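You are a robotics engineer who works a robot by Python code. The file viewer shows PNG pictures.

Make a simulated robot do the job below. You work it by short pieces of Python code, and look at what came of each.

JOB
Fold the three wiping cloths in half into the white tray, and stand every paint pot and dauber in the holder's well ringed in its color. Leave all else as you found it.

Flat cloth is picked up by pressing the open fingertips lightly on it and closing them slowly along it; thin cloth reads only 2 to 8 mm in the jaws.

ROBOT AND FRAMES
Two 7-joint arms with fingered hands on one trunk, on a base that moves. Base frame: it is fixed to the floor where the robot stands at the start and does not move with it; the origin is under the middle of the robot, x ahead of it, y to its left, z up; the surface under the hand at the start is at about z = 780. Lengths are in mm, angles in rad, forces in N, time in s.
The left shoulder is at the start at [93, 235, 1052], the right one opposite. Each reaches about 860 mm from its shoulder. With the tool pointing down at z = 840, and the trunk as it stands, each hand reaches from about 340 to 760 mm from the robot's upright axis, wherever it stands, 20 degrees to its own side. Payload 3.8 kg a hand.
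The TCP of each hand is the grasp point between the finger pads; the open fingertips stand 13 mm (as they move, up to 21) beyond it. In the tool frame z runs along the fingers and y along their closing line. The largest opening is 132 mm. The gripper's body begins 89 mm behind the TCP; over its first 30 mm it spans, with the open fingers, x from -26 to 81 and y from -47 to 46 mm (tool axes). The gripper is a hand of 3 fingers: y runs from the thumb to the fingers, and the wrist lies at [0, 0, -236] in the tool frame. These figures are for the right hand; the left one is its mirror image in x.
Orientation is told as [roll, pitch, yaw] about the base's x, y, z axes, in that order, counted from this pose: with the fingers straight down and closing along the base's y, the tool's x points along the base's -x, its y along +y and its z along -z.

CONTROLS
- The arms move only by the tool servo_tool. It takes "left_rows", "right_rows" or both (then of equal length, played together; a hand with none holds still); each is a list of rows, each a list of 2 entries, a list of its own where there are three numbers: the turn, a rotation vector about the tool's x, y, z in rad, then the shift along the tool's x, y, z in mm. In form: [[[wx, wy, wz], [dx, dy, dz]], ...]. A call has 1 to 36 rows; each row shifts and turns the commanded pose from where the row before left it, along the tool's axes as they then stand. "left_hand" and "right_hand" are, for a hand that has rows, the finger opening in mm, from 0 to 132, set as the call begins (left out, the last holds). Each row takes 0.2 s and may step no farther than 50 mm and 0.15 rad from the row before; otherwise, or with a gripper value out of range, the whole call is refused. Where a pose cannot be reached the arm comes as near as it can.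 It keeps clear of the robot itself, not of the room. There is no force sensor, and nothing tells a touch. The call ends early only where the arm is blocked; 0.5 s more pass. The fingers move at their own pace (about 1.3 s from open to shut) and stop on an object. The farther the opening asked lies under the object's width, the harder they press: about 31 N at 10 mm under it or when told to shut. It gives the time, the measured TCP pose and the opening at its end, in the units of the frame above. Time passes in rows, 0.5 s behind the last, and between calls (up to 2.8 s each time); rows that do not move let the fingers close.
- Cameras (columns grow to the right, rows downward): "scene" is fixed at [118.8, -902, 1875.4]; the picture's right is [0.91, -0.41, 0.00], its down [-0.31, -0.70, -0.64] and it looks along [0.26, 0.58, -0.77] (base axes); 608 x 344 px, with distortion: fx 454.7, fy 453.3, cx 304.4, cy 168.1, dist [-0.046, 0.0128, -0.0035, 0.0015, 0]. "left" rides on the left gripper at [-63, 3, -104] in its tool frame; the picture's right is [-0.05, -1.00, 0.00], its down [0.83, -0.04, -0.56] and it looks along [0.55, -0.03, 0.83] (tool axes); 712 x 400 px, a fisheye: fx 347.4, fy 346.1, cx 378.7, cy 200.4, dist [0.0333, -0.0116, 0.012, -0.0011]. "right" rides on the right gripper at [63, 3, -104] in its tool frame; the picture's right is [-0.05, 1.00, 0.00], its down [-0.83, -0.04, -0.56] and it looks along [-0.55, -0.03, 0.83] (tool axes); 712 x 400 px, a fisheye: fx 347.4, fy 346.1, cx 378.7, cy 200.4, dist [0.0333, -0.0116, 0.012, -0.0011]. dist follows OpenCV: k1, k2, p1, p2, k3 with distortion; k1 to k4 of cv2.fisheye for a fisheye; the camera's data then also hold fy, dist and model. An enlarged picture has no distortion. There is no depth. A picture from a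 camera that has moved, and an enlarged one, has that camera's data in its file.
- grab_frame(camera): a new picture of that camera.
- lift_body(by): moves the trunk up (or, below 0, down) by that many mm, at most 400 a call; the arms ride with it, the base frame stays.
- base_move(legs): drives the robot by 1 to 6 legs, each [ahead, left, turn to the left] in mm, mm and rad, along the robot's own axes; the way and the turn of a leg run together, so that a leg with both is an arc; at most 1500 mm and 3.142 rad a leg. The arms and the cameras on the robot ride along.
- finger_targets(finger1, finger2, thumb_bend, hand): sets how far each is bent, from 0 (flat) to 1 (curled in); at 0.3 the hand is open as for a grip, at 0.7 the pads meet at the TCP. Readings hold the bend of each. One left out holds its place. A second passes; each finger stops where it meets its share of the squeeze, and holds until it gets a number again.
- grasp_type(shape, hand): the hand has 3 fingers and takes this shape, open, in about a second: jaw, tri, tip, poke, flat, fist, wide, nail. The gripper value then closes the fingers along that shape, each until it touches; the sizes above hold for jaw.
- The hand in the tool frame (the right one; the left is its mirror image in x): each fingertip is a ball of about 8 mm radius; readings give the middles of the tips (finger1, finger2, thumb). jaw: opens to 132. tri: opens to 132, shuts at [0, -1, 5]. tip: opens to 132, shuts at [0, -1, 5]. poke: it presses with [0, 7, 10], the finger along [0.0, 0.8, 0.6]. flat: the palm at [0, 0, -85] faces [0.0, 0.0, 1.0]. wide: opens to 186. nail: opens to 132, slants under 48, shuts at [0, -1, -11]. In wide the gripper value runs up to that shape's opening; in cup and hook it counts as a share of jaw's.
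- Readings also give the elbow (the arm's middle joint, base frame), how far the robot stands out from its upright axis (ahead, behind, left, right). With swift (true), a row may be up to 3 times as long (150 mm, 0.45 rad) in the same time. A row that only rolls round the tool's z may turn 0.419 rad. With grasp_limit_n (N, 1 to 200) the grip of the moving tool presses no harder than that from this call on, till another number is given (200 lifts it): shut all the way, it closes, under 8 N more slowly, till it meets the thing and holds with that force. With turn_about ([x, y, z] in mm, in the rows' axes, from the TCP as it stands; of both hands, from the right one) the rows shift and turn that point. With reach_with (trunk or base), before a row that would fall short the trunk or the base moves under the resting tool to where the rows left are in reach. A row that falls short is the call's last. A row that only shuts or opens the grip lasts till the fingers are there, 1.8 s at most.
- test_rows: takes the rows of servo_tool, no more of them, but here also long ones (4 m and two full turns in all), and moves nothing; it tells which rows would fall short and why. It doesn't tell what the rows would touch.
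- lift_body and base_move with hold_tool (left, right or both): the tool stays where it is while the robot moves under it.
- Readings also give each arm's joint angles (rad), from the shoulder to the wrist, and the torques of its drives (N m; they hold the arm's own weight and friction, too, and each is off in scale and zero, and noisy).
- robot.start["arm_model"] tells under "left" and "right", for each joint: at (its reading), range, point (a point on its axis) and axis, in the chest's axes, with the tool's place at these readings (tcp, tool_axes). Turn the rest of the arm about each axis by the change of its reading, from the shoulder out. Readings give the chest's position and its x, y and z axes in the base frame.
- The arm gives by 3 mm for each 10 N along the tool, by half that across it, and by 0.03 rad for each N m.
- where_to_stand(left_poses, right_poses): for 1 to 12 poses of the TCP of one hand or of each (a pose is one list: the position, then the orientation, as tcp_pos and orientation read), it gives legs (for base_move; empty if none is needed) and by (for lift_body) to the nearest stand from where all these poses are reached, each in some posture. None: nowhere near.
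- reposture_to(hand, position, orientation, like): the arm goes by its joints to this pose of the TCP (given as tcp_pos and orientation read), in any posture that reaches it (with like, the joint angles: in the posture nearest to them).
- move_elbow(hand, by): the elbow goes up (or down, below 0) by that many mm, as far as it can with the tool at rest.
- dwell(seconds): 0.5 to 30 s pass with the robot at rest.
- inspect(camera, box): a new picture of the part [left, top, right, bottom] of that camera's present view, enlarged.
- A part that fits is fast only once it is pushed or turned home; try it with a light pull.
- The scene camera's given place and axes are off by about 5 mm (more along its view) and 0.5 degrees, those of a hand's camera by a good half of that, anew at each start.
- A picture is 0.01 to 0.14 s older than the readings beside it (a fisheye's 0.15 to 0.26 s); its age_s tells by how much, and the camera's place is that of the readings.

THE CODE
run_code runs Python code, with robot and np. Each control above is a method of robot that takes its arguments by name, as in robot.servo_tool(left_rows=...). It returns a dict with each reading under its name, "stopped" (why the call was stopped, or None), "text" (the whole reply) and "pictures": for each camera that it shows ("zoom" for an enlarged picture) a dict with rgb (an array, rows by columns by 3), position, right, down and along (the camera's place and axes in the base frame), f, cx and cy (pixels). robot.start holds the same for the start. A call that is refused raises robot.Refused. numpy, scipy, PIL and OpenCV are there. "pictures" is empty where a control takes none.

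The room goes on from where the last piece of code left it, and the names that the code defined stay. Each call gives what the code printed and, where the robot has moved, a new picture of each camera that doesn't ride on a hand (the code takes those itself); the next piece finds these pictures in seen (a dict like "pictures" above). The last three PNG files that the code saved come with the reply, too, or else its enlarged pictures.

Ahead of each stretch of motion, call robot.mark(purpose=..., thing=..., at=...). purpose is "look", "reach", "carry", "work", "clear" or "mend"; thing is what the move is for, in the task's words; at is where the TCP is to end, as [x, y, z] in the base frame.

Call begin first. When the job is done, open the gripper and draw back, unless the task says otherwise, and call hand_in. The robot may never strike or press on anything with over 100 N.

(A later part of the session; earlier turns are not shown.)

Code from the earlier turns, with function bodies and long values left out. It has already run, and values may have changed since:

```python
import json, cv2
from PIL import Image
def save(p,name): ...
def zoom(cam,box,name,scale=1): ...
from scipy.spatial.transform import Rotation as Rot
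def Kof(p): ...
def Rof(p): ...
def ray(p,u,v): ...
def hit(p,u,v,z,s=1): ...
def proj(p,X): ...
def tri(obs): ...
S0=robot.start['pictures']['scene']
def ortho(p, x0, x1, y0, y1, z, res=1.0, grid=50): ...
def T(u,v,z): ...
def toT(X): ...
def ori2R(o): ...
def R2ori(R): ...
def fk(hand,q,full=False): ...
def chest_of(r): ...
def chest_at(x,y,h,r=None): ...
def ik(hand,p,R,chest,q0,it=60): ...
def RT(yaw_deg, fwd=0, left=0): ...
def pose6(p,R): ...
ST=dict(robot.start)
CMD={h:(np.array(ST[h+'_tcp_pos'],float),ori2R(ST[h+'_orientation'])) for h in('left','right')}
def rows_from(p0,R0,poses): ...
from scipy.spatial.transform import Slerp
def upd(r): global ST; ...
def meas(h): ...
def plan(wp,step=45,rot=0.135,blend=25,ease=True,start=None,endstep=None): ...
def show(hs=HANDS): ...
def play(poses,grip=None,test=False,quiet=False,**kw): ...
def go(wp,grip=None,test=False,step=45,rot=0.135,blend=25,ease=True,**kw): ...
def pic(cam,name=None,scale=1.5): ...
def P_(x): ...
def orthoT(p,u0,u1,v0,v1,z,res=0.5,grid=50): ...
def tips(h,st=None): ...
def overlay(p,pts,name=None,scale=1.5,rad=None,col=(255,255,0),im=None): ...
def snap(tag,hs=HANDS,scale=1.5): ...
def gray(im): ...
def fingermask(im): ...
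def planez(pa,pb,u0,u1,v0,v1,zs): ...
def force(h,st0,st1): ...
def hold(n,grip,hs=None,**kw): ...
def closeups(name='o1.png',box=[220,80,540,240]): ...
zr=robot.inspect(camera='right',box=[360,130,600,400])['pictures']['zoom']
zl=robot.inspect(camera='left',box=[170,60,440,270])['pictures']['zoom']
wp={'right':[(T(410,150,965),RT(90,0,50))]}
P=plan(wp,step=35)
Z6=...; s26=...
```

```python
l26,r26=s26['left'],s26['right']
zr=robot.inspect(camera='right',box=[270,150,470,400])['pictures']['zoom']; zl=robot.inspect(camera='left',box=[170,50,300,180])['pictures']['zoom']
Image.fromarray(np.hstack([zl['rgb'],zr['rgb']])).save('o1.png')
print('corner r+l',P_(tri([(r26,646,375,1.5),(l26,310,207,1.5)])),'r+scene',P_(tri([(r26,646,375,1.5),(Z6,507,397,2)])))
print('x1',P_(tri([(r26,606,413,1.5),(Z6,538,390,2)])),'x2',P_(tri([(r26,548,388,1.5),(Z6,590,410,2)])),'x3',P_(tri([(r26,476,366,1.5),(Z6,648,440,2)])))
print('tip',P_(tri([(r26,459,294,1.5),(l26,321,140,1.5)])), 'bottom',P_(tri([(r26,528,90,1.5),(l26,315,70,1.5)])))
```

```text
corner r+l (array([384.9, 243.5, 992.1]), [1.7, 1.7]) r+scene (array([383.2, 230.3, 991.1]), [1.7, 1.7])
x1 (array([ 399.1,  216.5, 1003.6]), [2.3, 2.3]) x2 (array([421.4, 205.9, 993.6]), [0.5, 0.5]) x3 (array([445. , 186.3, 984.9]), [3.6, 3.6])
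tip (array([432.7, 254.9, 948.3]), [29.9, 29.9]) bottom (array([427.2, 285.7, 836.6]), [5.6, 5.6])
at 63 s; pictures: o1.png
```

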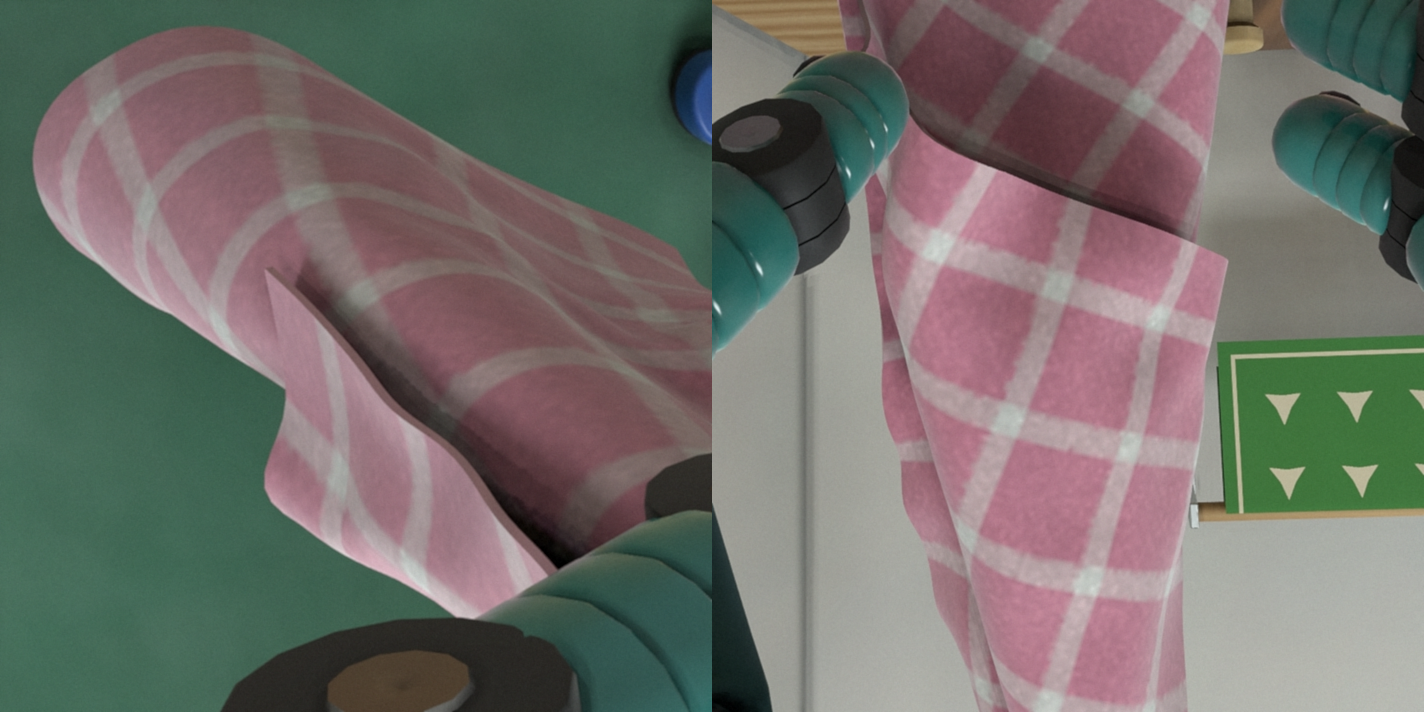

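```python
zr2=robot.inspect(camera='right',box=[385,170,465,270])['pictures']['zoom']
im=zr2['rgb'].copy()
for z in range(920,1011,10):
    X=hit(zl,265,266,z); uv=proj(zr2,X)[0]; print(z,toT(X),uv)
    cv2.circle(im,(int(uv[0]),int(uv[1])),3,(255,255,0),-1); cv2.putText(im,str(z),(int(uv[0])+6,int(uv[1])),0,0.5,(255,255,0),1)
Z6=zoom('scene',[240,40,300,100],'Z6.png',1)
im2=Z6['rgb'].copy()
for z in range(920,1011,10):
    X=hit(zl,265,266,z); uv=proj(Z6,X)[0]
    cv2.circle(im2,(int(uv[0]),int(uv[1])),2,(255,255,0),-1); cv2.putText(im2,str(z),(int(uv[0])+6,int(uv[1])),0,0.35,(255,255,0),1)
Image.fromarray(im).save('o1.png'); Image.fromarray(im2).resize((1216,692)).save('o2.png')
```

```text
920 [404.6 258.4 920. ] [ 111.6 -178. ]
930 [403.1 260.9 930. ] [130.5 -72.5]
940 [401.7 263.5 940. ] [149.1  31.7]
950 [400.3 266.  950. ] [167.5 134.7]
960 [398.8 268.6 960. ] [185.8 236.5]
970 [397.4 271.1 970. ] [203.8 337.1]
980 [395.9 273.7 980. ] [221.6 436.6]
990 [394.5 276.2 990. ] [239.1 534.9]
1000 [ 393.1  278.8 1000. ] [256.5 632.1]
1010 [ 391.6  281.4 1010. ] [273.7 728.2]
at 63 s; pictures: Z6.png, o1.png, o2.png
```

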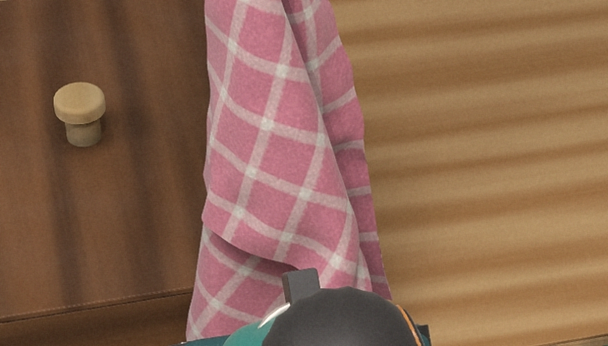

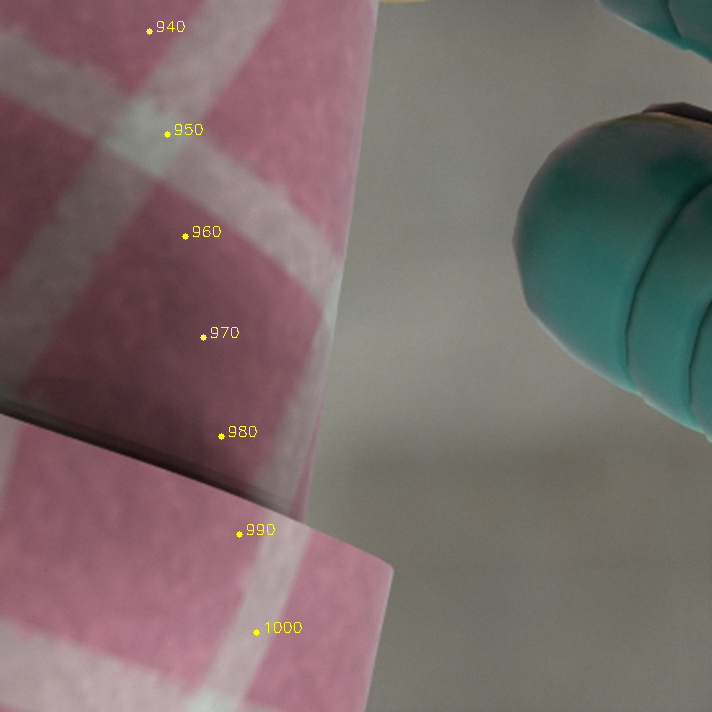

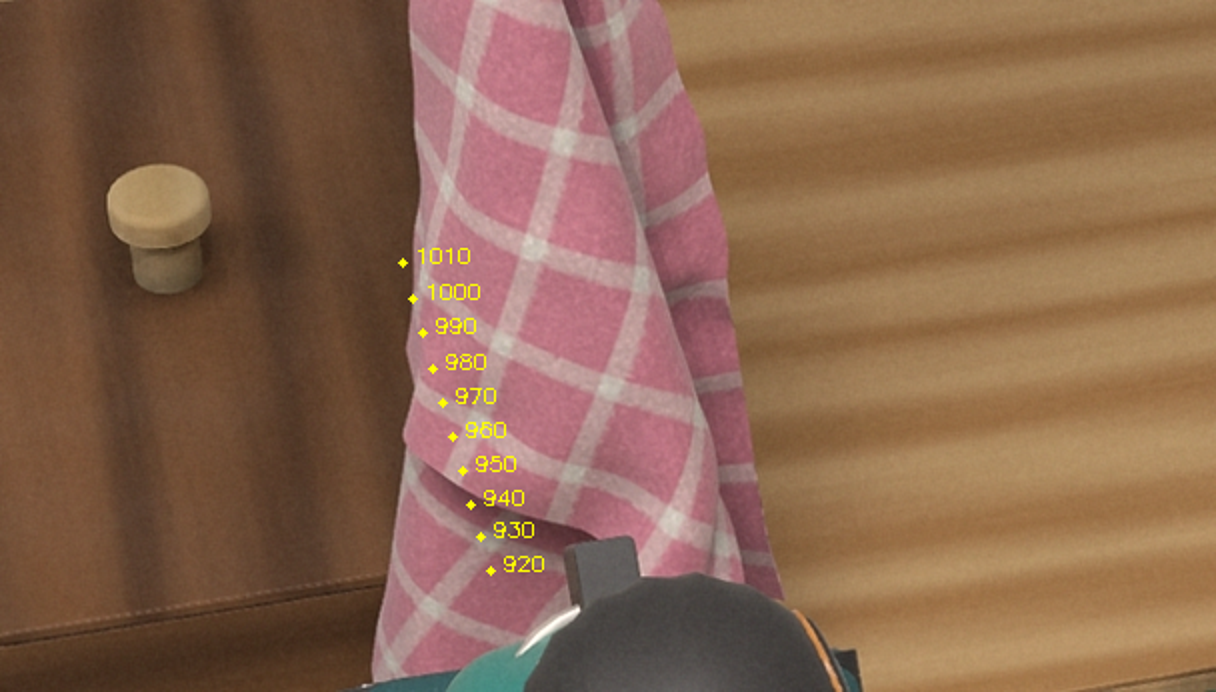

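```python
def RA(az,lean): return Rot.from_euler('z',np.radians(az)).as_matrix()@RT(0,lean)
Rg_=RA(35,68); tgt=T(385+75,238,1017+25)
pre=tgt-55*Rg_[:,2]
print(toT(pre),toT(pre-236*Rg_[:,2]))
wp={'left':[(T(500,274,1170),RT(90,35))],'right':[(pre,Rg_)]}
P=plan(wp,step=25,rot=0.11)
if play(P,test=True):
    r=play(P,{'right':46})
```

```text
[ 418.2  208.8 1062.6] [ 239.    83.2 1151. ]
11 rows: every row is in reach
left uvz [ 499.9  272.9 1170.1] err [-0.1 -1.1  0.1] rot err [-0.002, -0.002, 0.003] w 0.0 q [2.35, 1.27, -0.91, 1.78, -1.54, 1.78, 0.89] elb [ 231.6  479.  1193.1]
right uvz [ 417.8  208.3 1062.6] err [-0.4 -0.4 -0. ] rot err [0.003, 0.001, 0.002] w 46.2 q [2.24, 0.52, -1.13, 2.24, 0.67, -1.8, 0.05] elb [ 441.3 -136.7 1129.9]
clock 65.7 chest [46.7, -0.2, 1050.1] base [3.5, 1.0, -0.001] stopped None
at 66 s; pictures: scene
```

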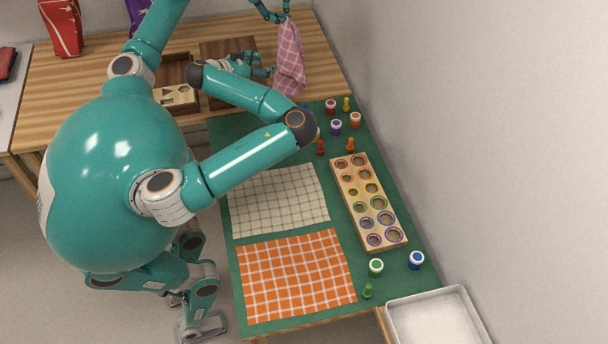

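```python
s27=snap('27'); Z6=zoom('scene',[235,10,325,110],'Z6.png',2)
```

```text
at 68 s; pictures: l_27.png, r_27.png, Z6.png
```

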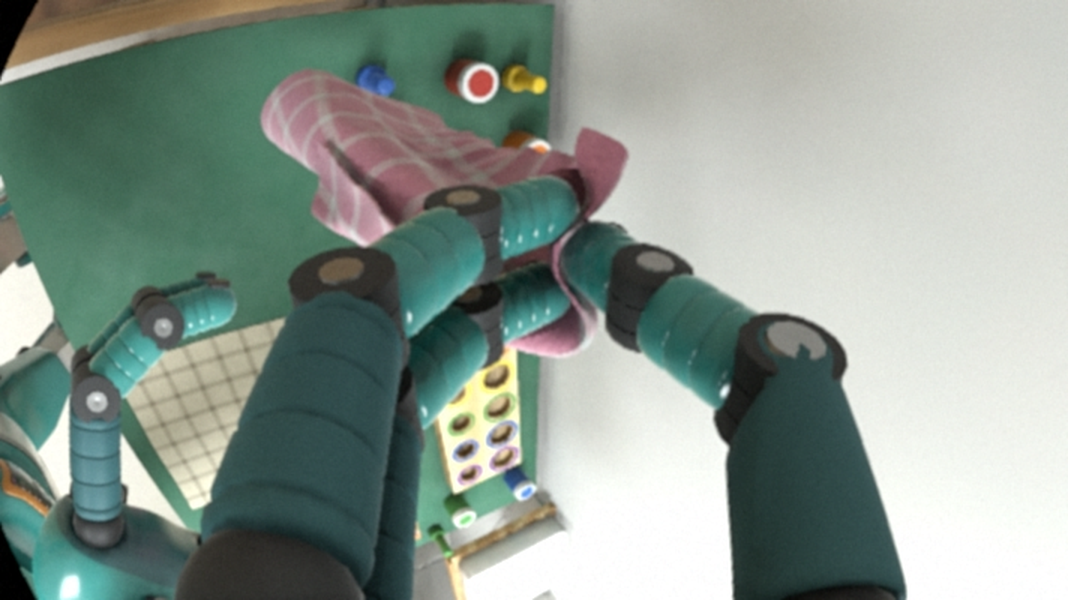

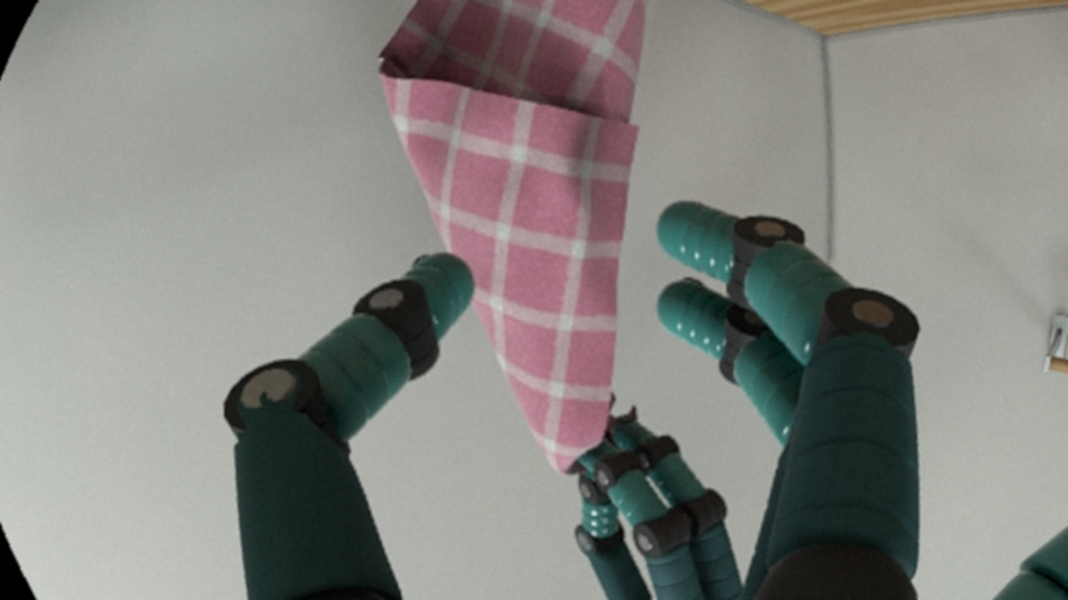

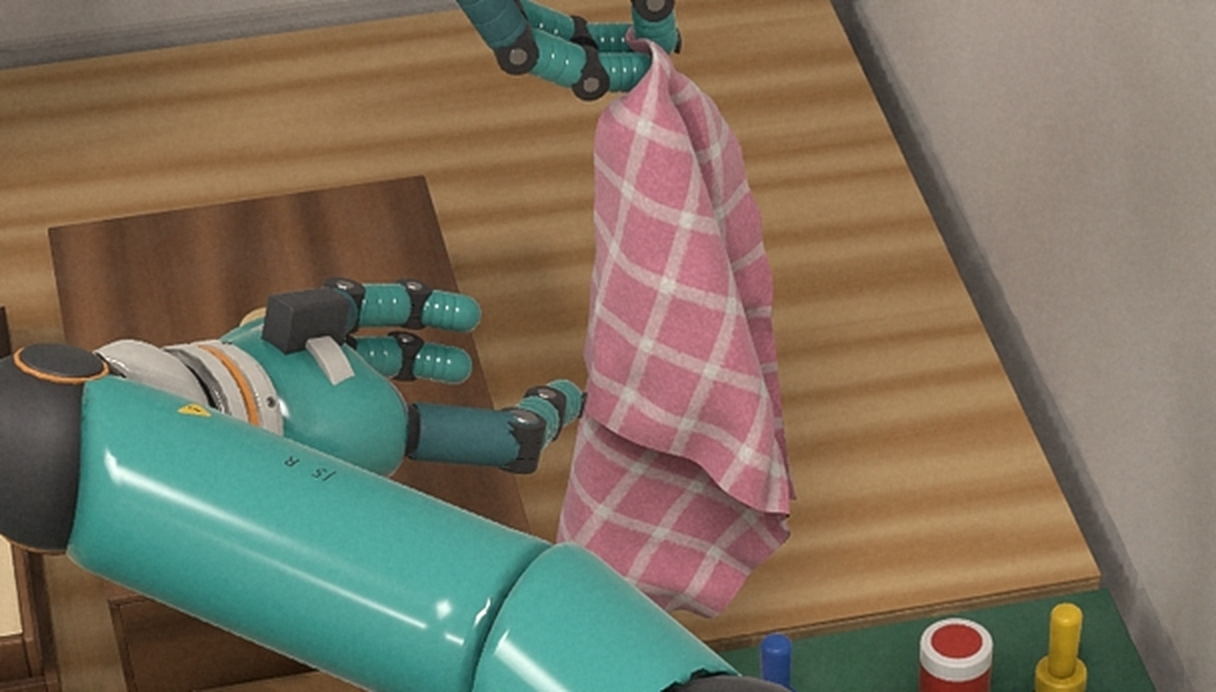

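```python
r27=s27['right']; l27=s27['left']
sh=l27['position']-l26['position']; print(toT(sh))
r26s=dict(r26); r26s['position']=r26['position']+sh
zls=dict(zl); zls['position']=zl['position']+sh
B=tri([(r27,518,153,1.5),(r26s,606,413,1.5)]); Cc=tri([(r27,455,138,1.5),(r26s,548,388,1.5)])
print('B',P_(B),'C',P_(Cc),P_(tri([(r27,518,153,1.5),(Z6,628,400,2)])))
print('A',P_(tri([(r27,586,170,1.5),(zls,337,475)])),'corner',P_(tri([(r27,639,126,1.5),(zls,265,266)])),'crease',P_(tri([(r27,555,108,1.5),(r26s,646,375,1.5)])))
p,R=meas('right')
for X in (B[0],Cc[0],tri([(r27,586,170,1.5),(zls,337,475)])[0],tri([(r27,639,126,1.5),(zls,265,266)])[0]): print('tool',R.T@(X-p))
```

```text
[74.8 -0.6 24.3]
B (array([ 475.5,  228.3, 1028.8]), [0.8, 0.8]) C (array([ 496.5,  214.5, 1019.2]), [0.8, 0.8]) (array([ 474.5,  224.3, 1024.8]), [4.6, 4.6])
A (array([ 469. ,  251.4, 1034.8]), [0.3, 0.3]) corner (array([ 468.5,  276.9, 1017.9]), [0.4, 0.4]) crease (array([ 459. ,  233.5, 1015.5]), [0.4, 0.4])
tool [  9.3 -16.9  67. ]
tool [ 14.7 -40.4  79.2]
tool [ 0.8  5.7 72.2]
tool [11.3 26.8 91.7]
at 68 s; pictures: none, as the robot has not moved
```

```python
Rg_=RA(26,70); ctr=T(470,247,1040)
p_in=ctr+4*Rg_[:,2]
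wp={'right':[(p_in-42*Rg_[:,2],Rg_),(p_in,Rg_)]}
P=plan(wp,step=[16,10],rot=0.08,blend=10)
if play(P,test=True):
    r=play(P,{'right':30})
    s28=snap('28'); Z6=zoom('scene',[235,10,325,110],'Z6.png',2)
```

```text
8 rows: every row is in reach
right uvz [ 473.6  248.9 1038.4] err [ 0.2  0.2 -0.2] rot err [0.0, -0.0, -0.002] w 29.0 q [2.34, 0.44, -1.35, 1.96, 0.61, -1.7, 0.18] elb [ 427.  -103.9 1147. ]
clock 70.0 chest [46.6, -0.1, 1049.3] base [3.5, 1.0, -0.001] stopped None
at 72 s; pictures: scene, l_28.png, r_28.png, Z6.png
```

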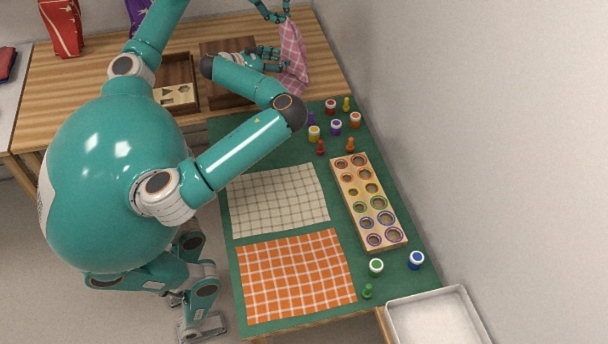

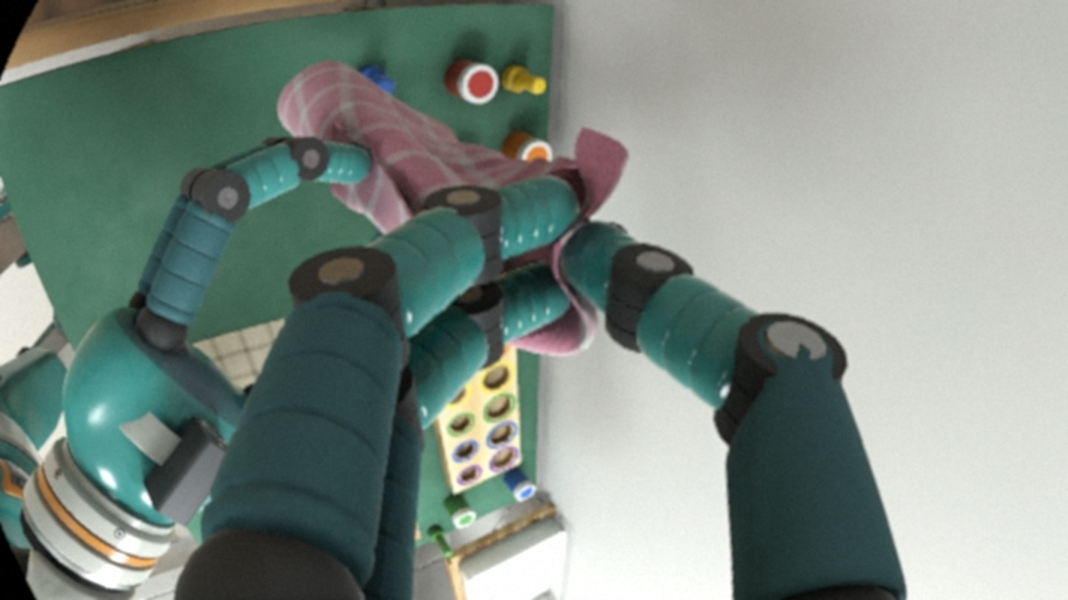

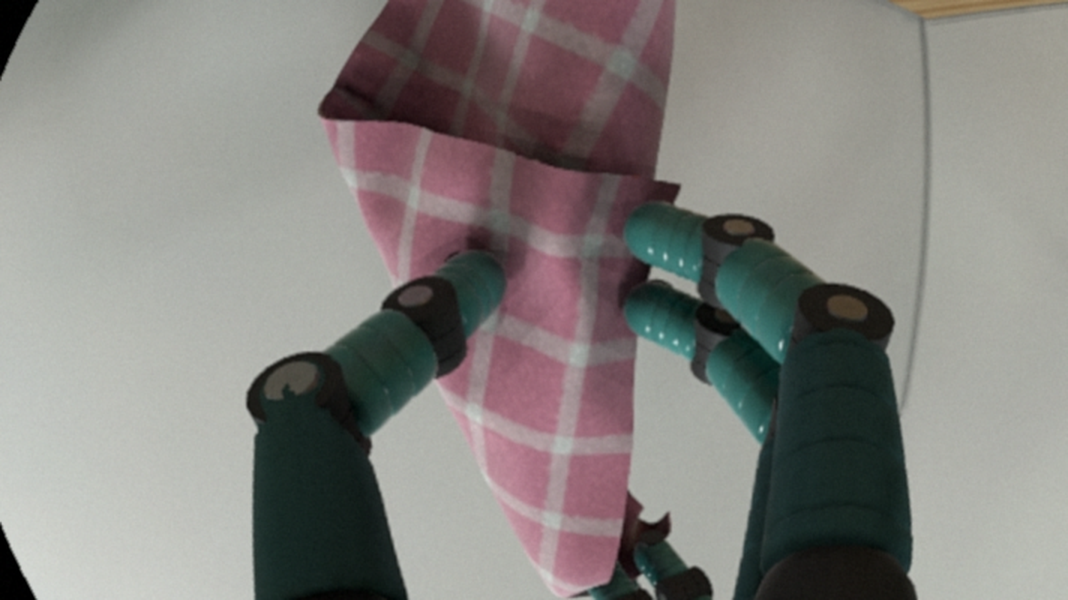

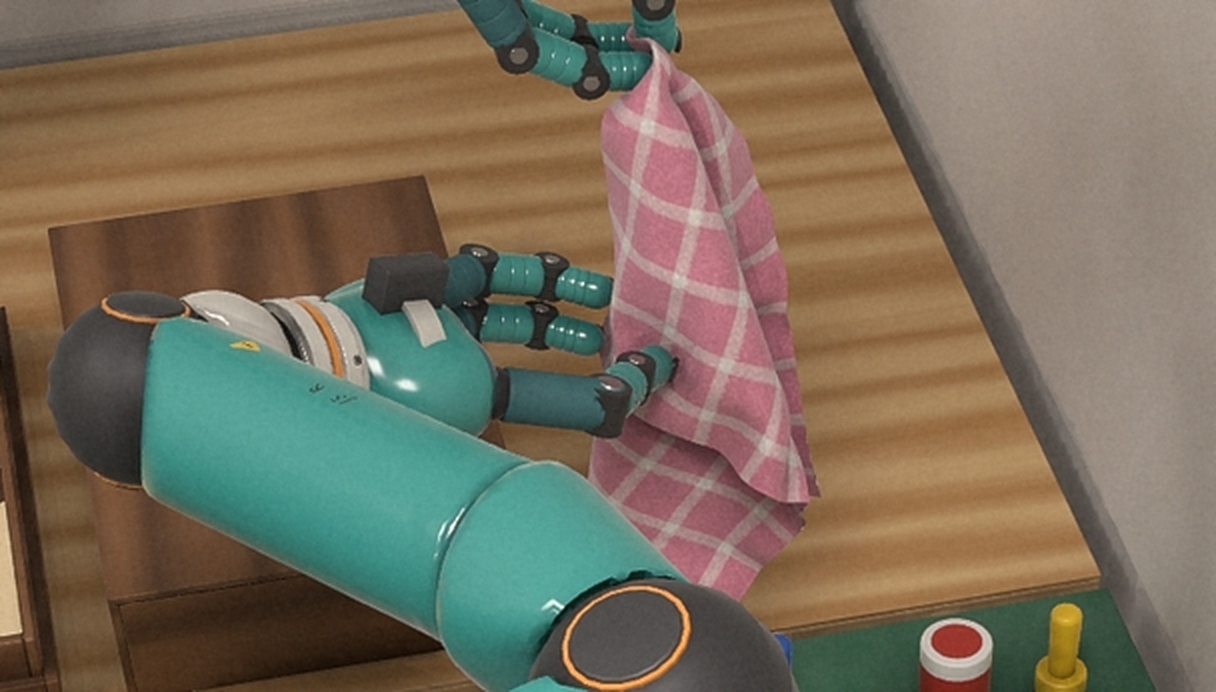

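```python
pc,Rc_=CMD['right']
P={'right':[(pc+Rc_[:,2]*s,Rc_) for s in (3,6,8,10,11,12,12,12,12)]}
r=play(P,{'right':0},grasp_limit_n=7)
print(ST['right_fingertips'],ST['right_bend'])
s29=snap('29'); Z6=zoom('scene',[245,35,315,90],'Z6.png',2)
```

```text
right uvz [ 483.2  253.3 1034.7] err [-0.3 -0.3  0.2] rot err [0.0, -0.001, -0.001] w 0.0 q [2.33, 0.44, -1.36, 1.94, 0.6, -1.67, 0.16] elb [ 427.9 -103.5 1143. ]
clock 75.1 chest [46.6, -0.1, 1049.3] base [3.5, 1.0, -0.001] stopped None
[[11.8, 4.1, 6.1], [-11.1, 7.3, 5.9], [0.9, -8.9, 5.2]] [0.71, 0.7, 0.7]
at 75 s; pictures: scene, l_29.png, r_29.png, Z6.png
```

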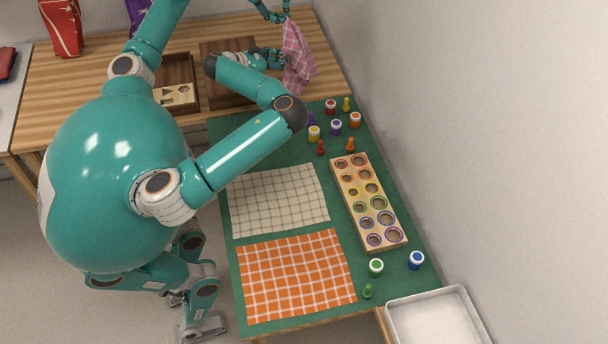

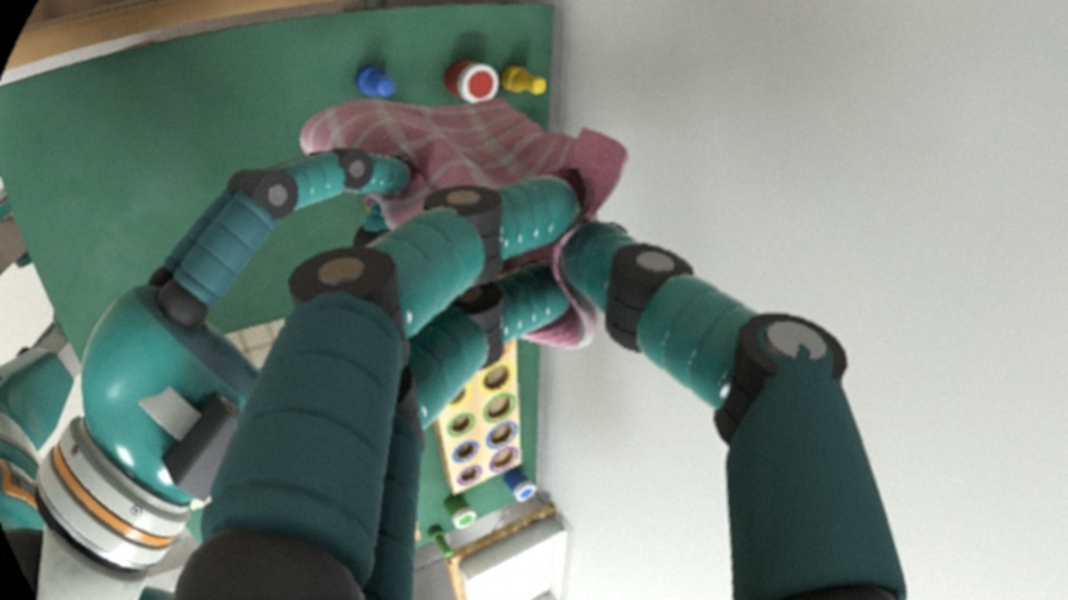

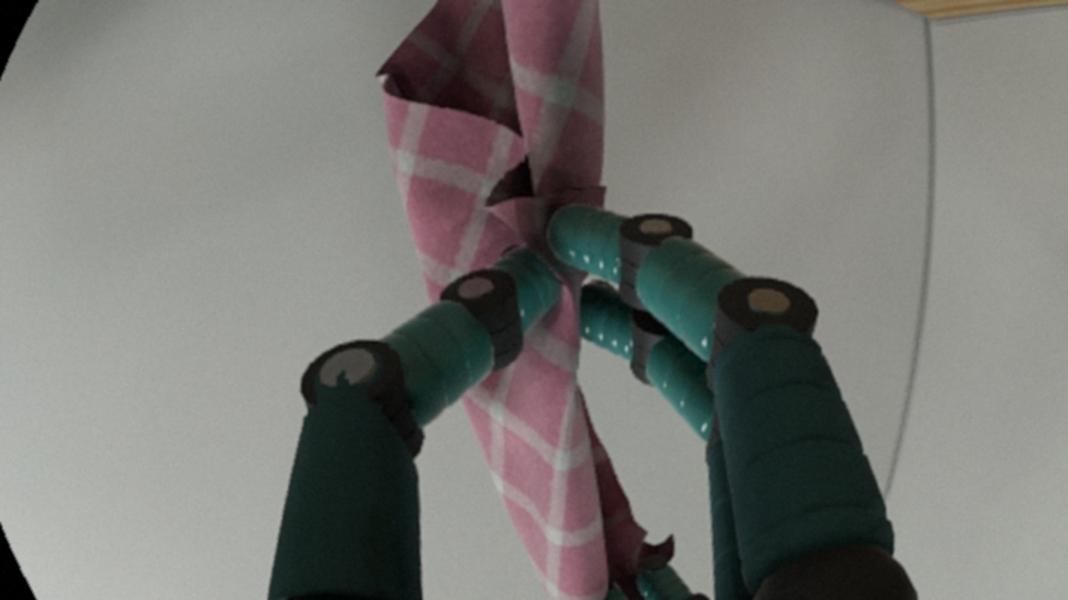

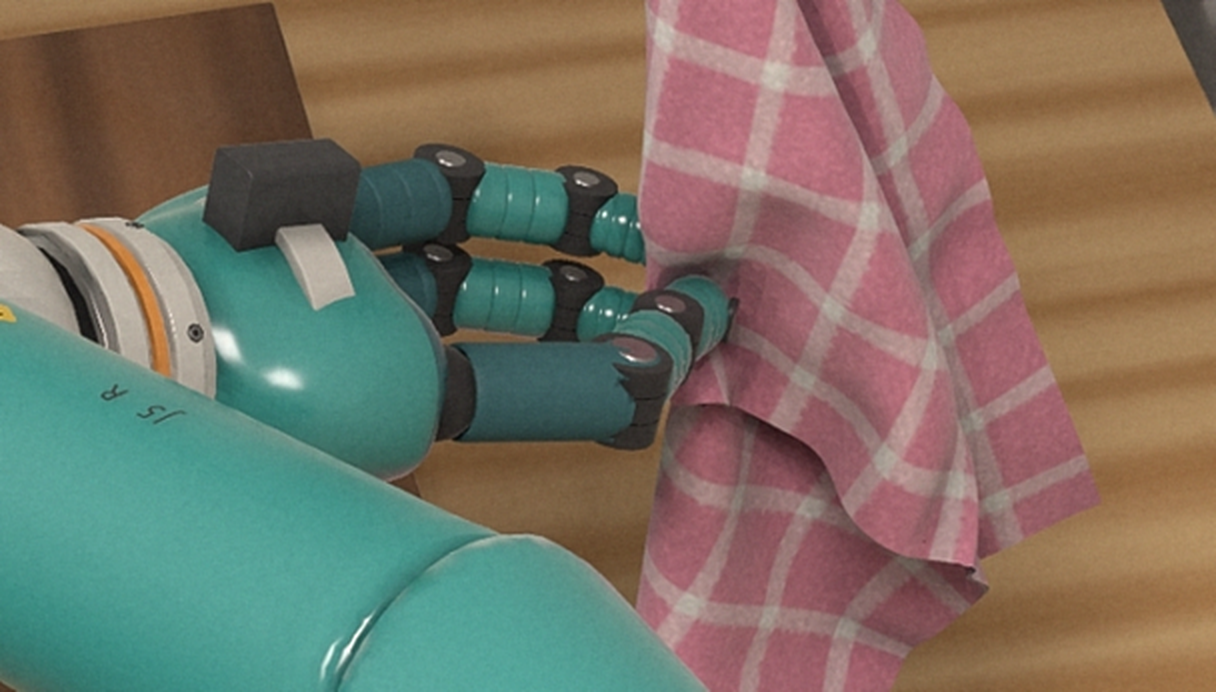

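```python
zr=robot.inspect(camera='right',box=[290,90,450,250])['pictures']['zoom']; Image.fromarray(zr['rgb']).save('o1.png')
robot.mark(purpose='carry',thing='pink wiping cloth',at=T(480,115,1150).tolist())
sl=Slerp([0,1],Rot.from_matrix([CMD['right'][1],RT(90,35)]))
wp={'right':[(T(478,185,1068),sl(0.4).as_matrix())]}
P=plan(wp,step=18,rot=0.09)
if play(P,test=True):
    r=play(P)
    s30=snap('30',['right']); Z6=zoom('scene',[235,10,335,110],'Z6.png',2)
```

```text
8 rows: every row is in reach
right uvz [ 477.6  184.3 1067.6] err [-0.4 -0.7 -0.4] rot err [-0.005, -0.002, -0.005] w 0.0 q [2.46, 0.67, -1.26, 1.99, 1.11, -1.6, -0.46] elb [ 422.4 -172.  1202.1]
clock 77.5 chest [46.9, -0.1, 1048.5] base [3.5, 1.0, -0.001] stopped None
at 78 s; pictures: scene, o1.png, r_30.png, Z6.png
```

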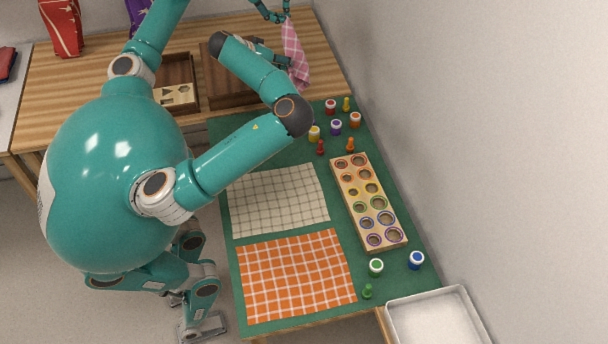

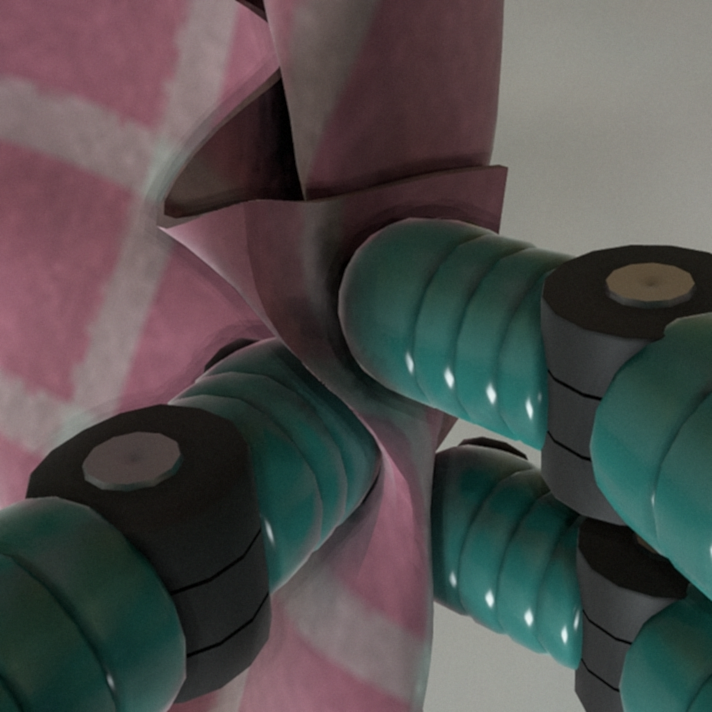

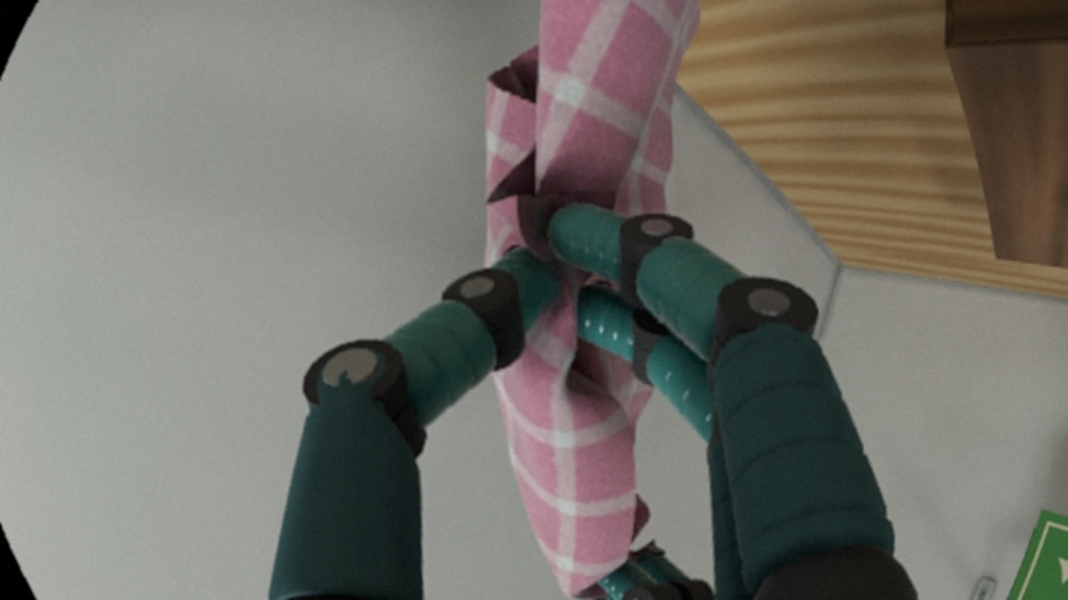

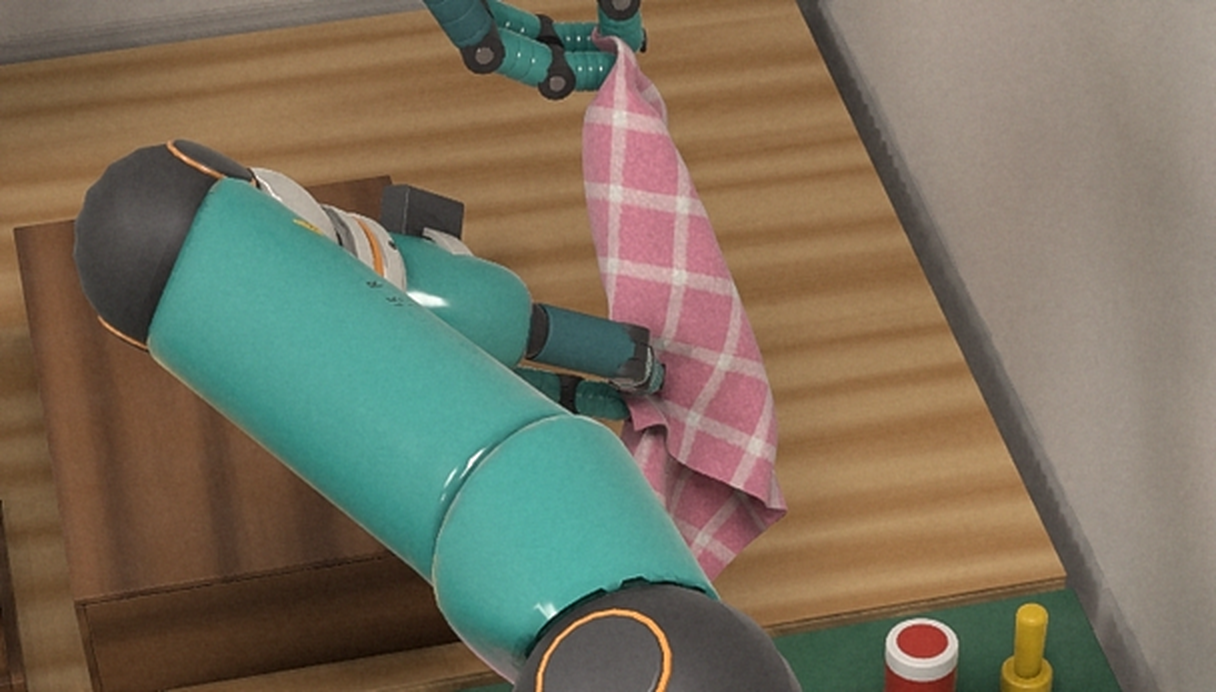

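```python
wp={'right':[(T(488,148,1115),sl(0.7).as_matrix()),(T(500,134,1165),sl(1).as_matrix())]}
P=plan(wp,step=20,rot=0.11)
if play(P,test=True):
    r=play(P)
    s31=snap('31'); Z6=zoom('scene',[235,0,355,110],'Z6.png',2)
```

```text
10 rows: every row is in reach
right uvz [ 499.3  133.4 1165.7] err [-0.7 -0.6  0.7] rot err [-0.001, -0.005, -0.002] w 0.0 q [2.7, 0.62, -1.26, 1.43, 1.56, -1.86, -1.61] elb [ 379.8 -150.3 1266.1]
clock 80.7 chest [46.4, -0.2, 1049.7] base [3.5, 1.0, -0.001] stopped None
at 82 s; pictures: scene, l_31.png, r_31.png, Z6.png
```

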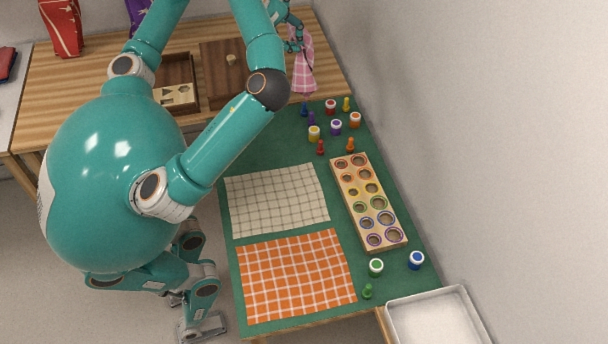

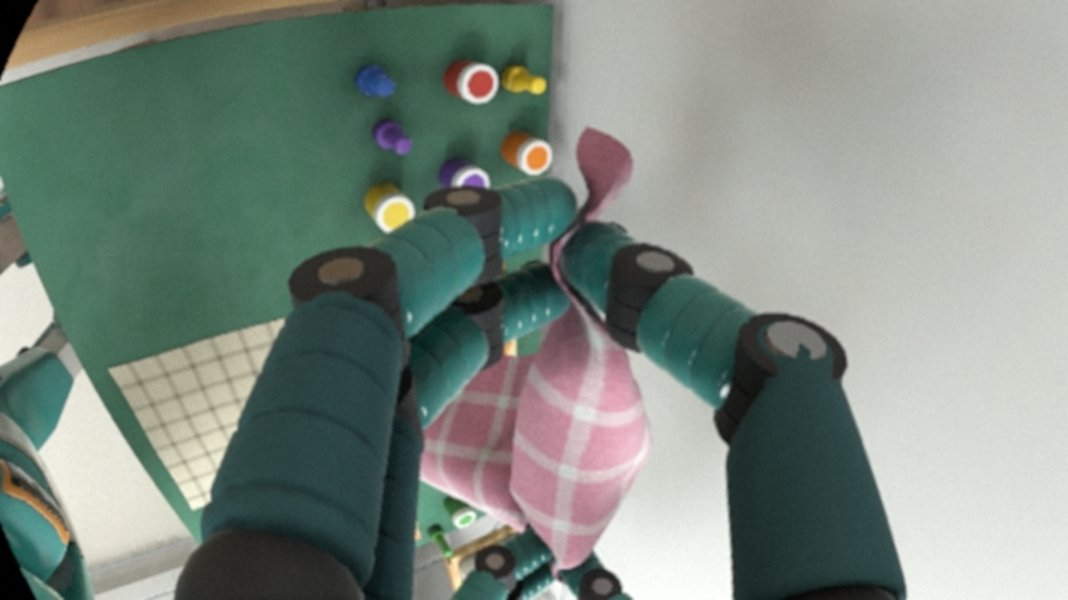

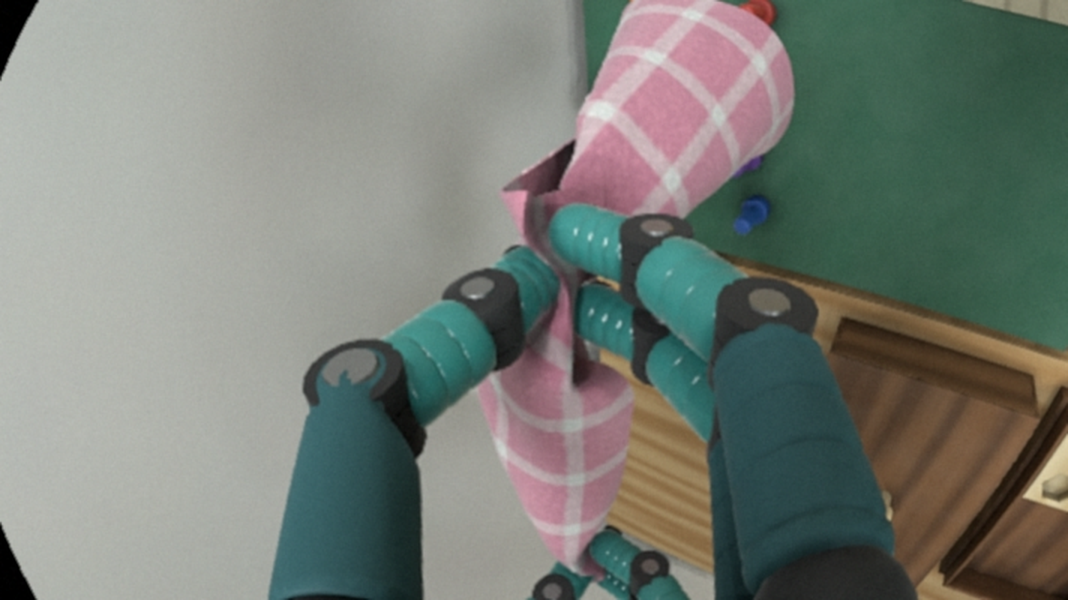

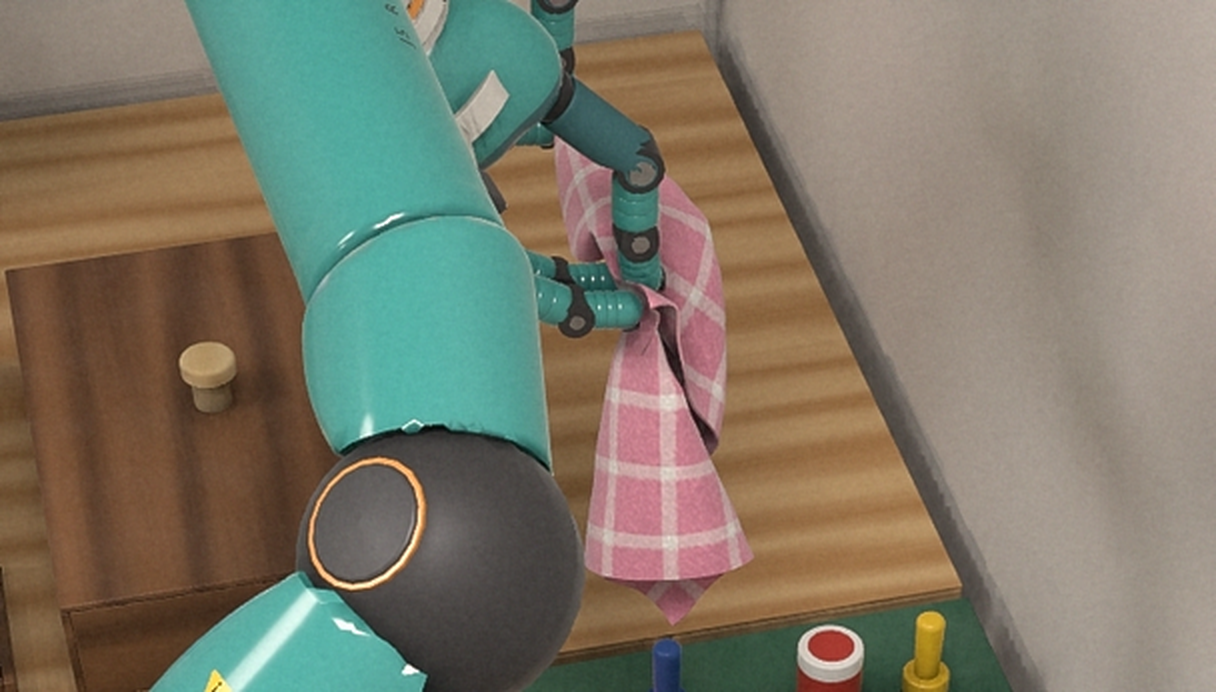

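```python
zl=robot.inspect(camera='left',box=[320,320,420,400])['pictures']['zoom']; zr=robot.inspect(camera='right',box=[310,100,470,270])['pictures']['zoom']
Image.fromarray(np.hstack([zl['rgb'],zr['rgb']])).save('o1.png')
Z6=zoom('scene',[278,28,328,68],'Z6.png',2)
print(ST['right_fingertips'],ST['right_bend'],ST['left_fingertips'])
```

```text
[[11.8, 4.1, 6.1], [-11.1, 7.3, 5.9], [-0.6, -9.6, 6.4]] [0.71, 0.7, 0.7] [[-12.2, 7.1, 6.2], [12.0, 6.9, 5.9], [0.0, -6.2, 4.5]]
at 82 s; pictures: o1.png, Z6.png
```

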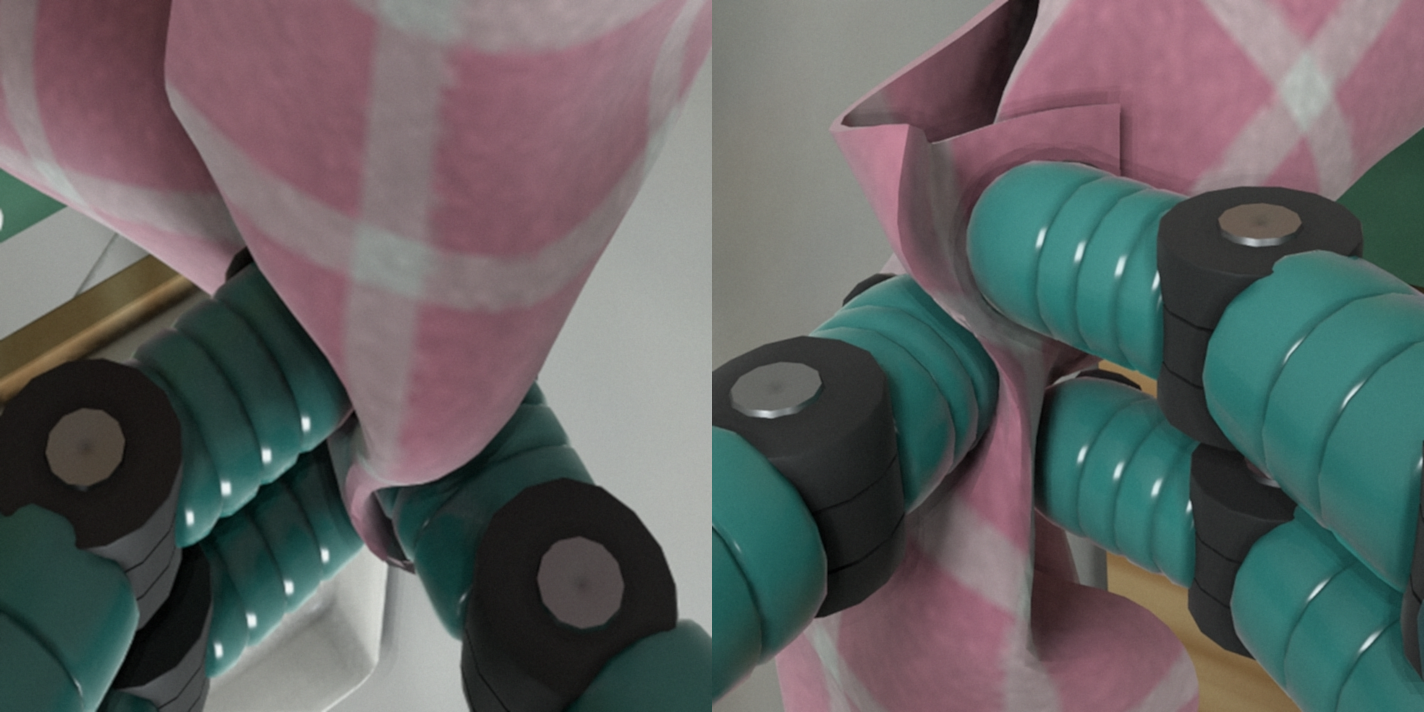

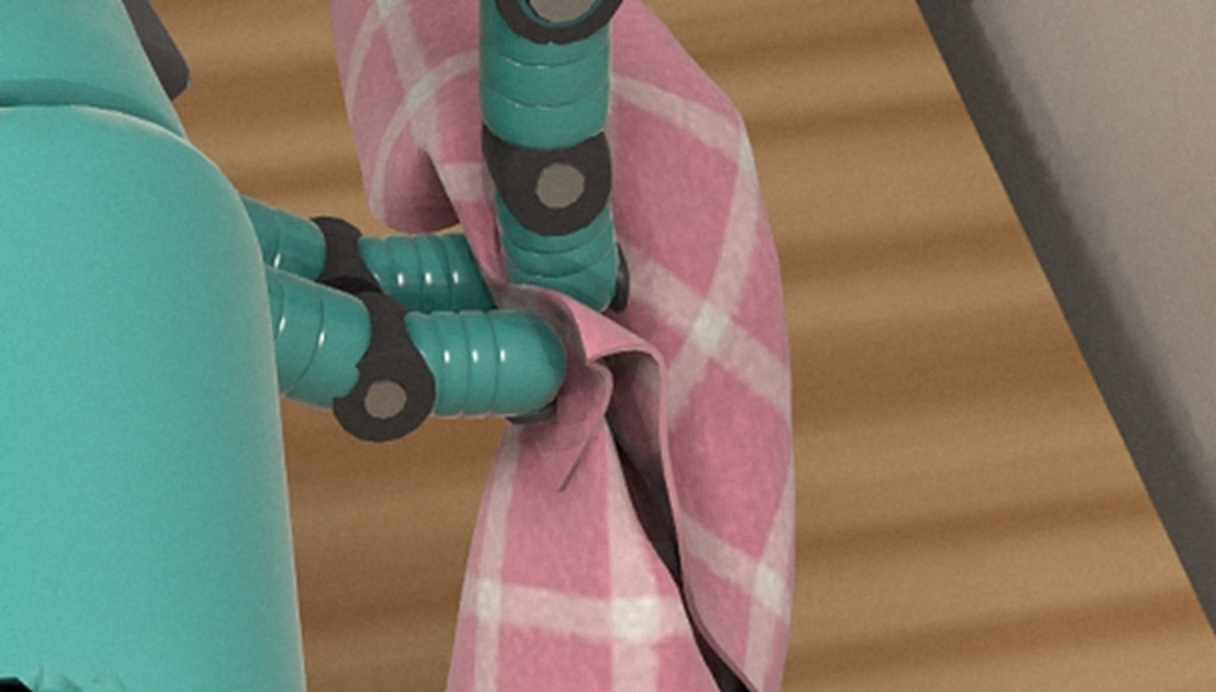

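```python
robot.mark(purpose='mend',thing='pink wiping cloth',at=CMD['right'][0].tolist())
r=robot.finger_targets(finger2=0.63,hand='right'); upd(r); print(ST['right_fingertips'],ST['right_bend'],ST['right_gripper_width'])
s32=snap('32'); Z6=zoom('scene',[235,0,355,110],'Z6.png',2)
```

```text
[[12.3, 5.3, 6.9], [-12.7, 17.3, 5.5], [-0.2, -6.9, 4.9]] [0.71, 0.64, 0.7] 1.8
at 85 s; pictures: scene, l_32.png, r_32.png, Z6.png
```

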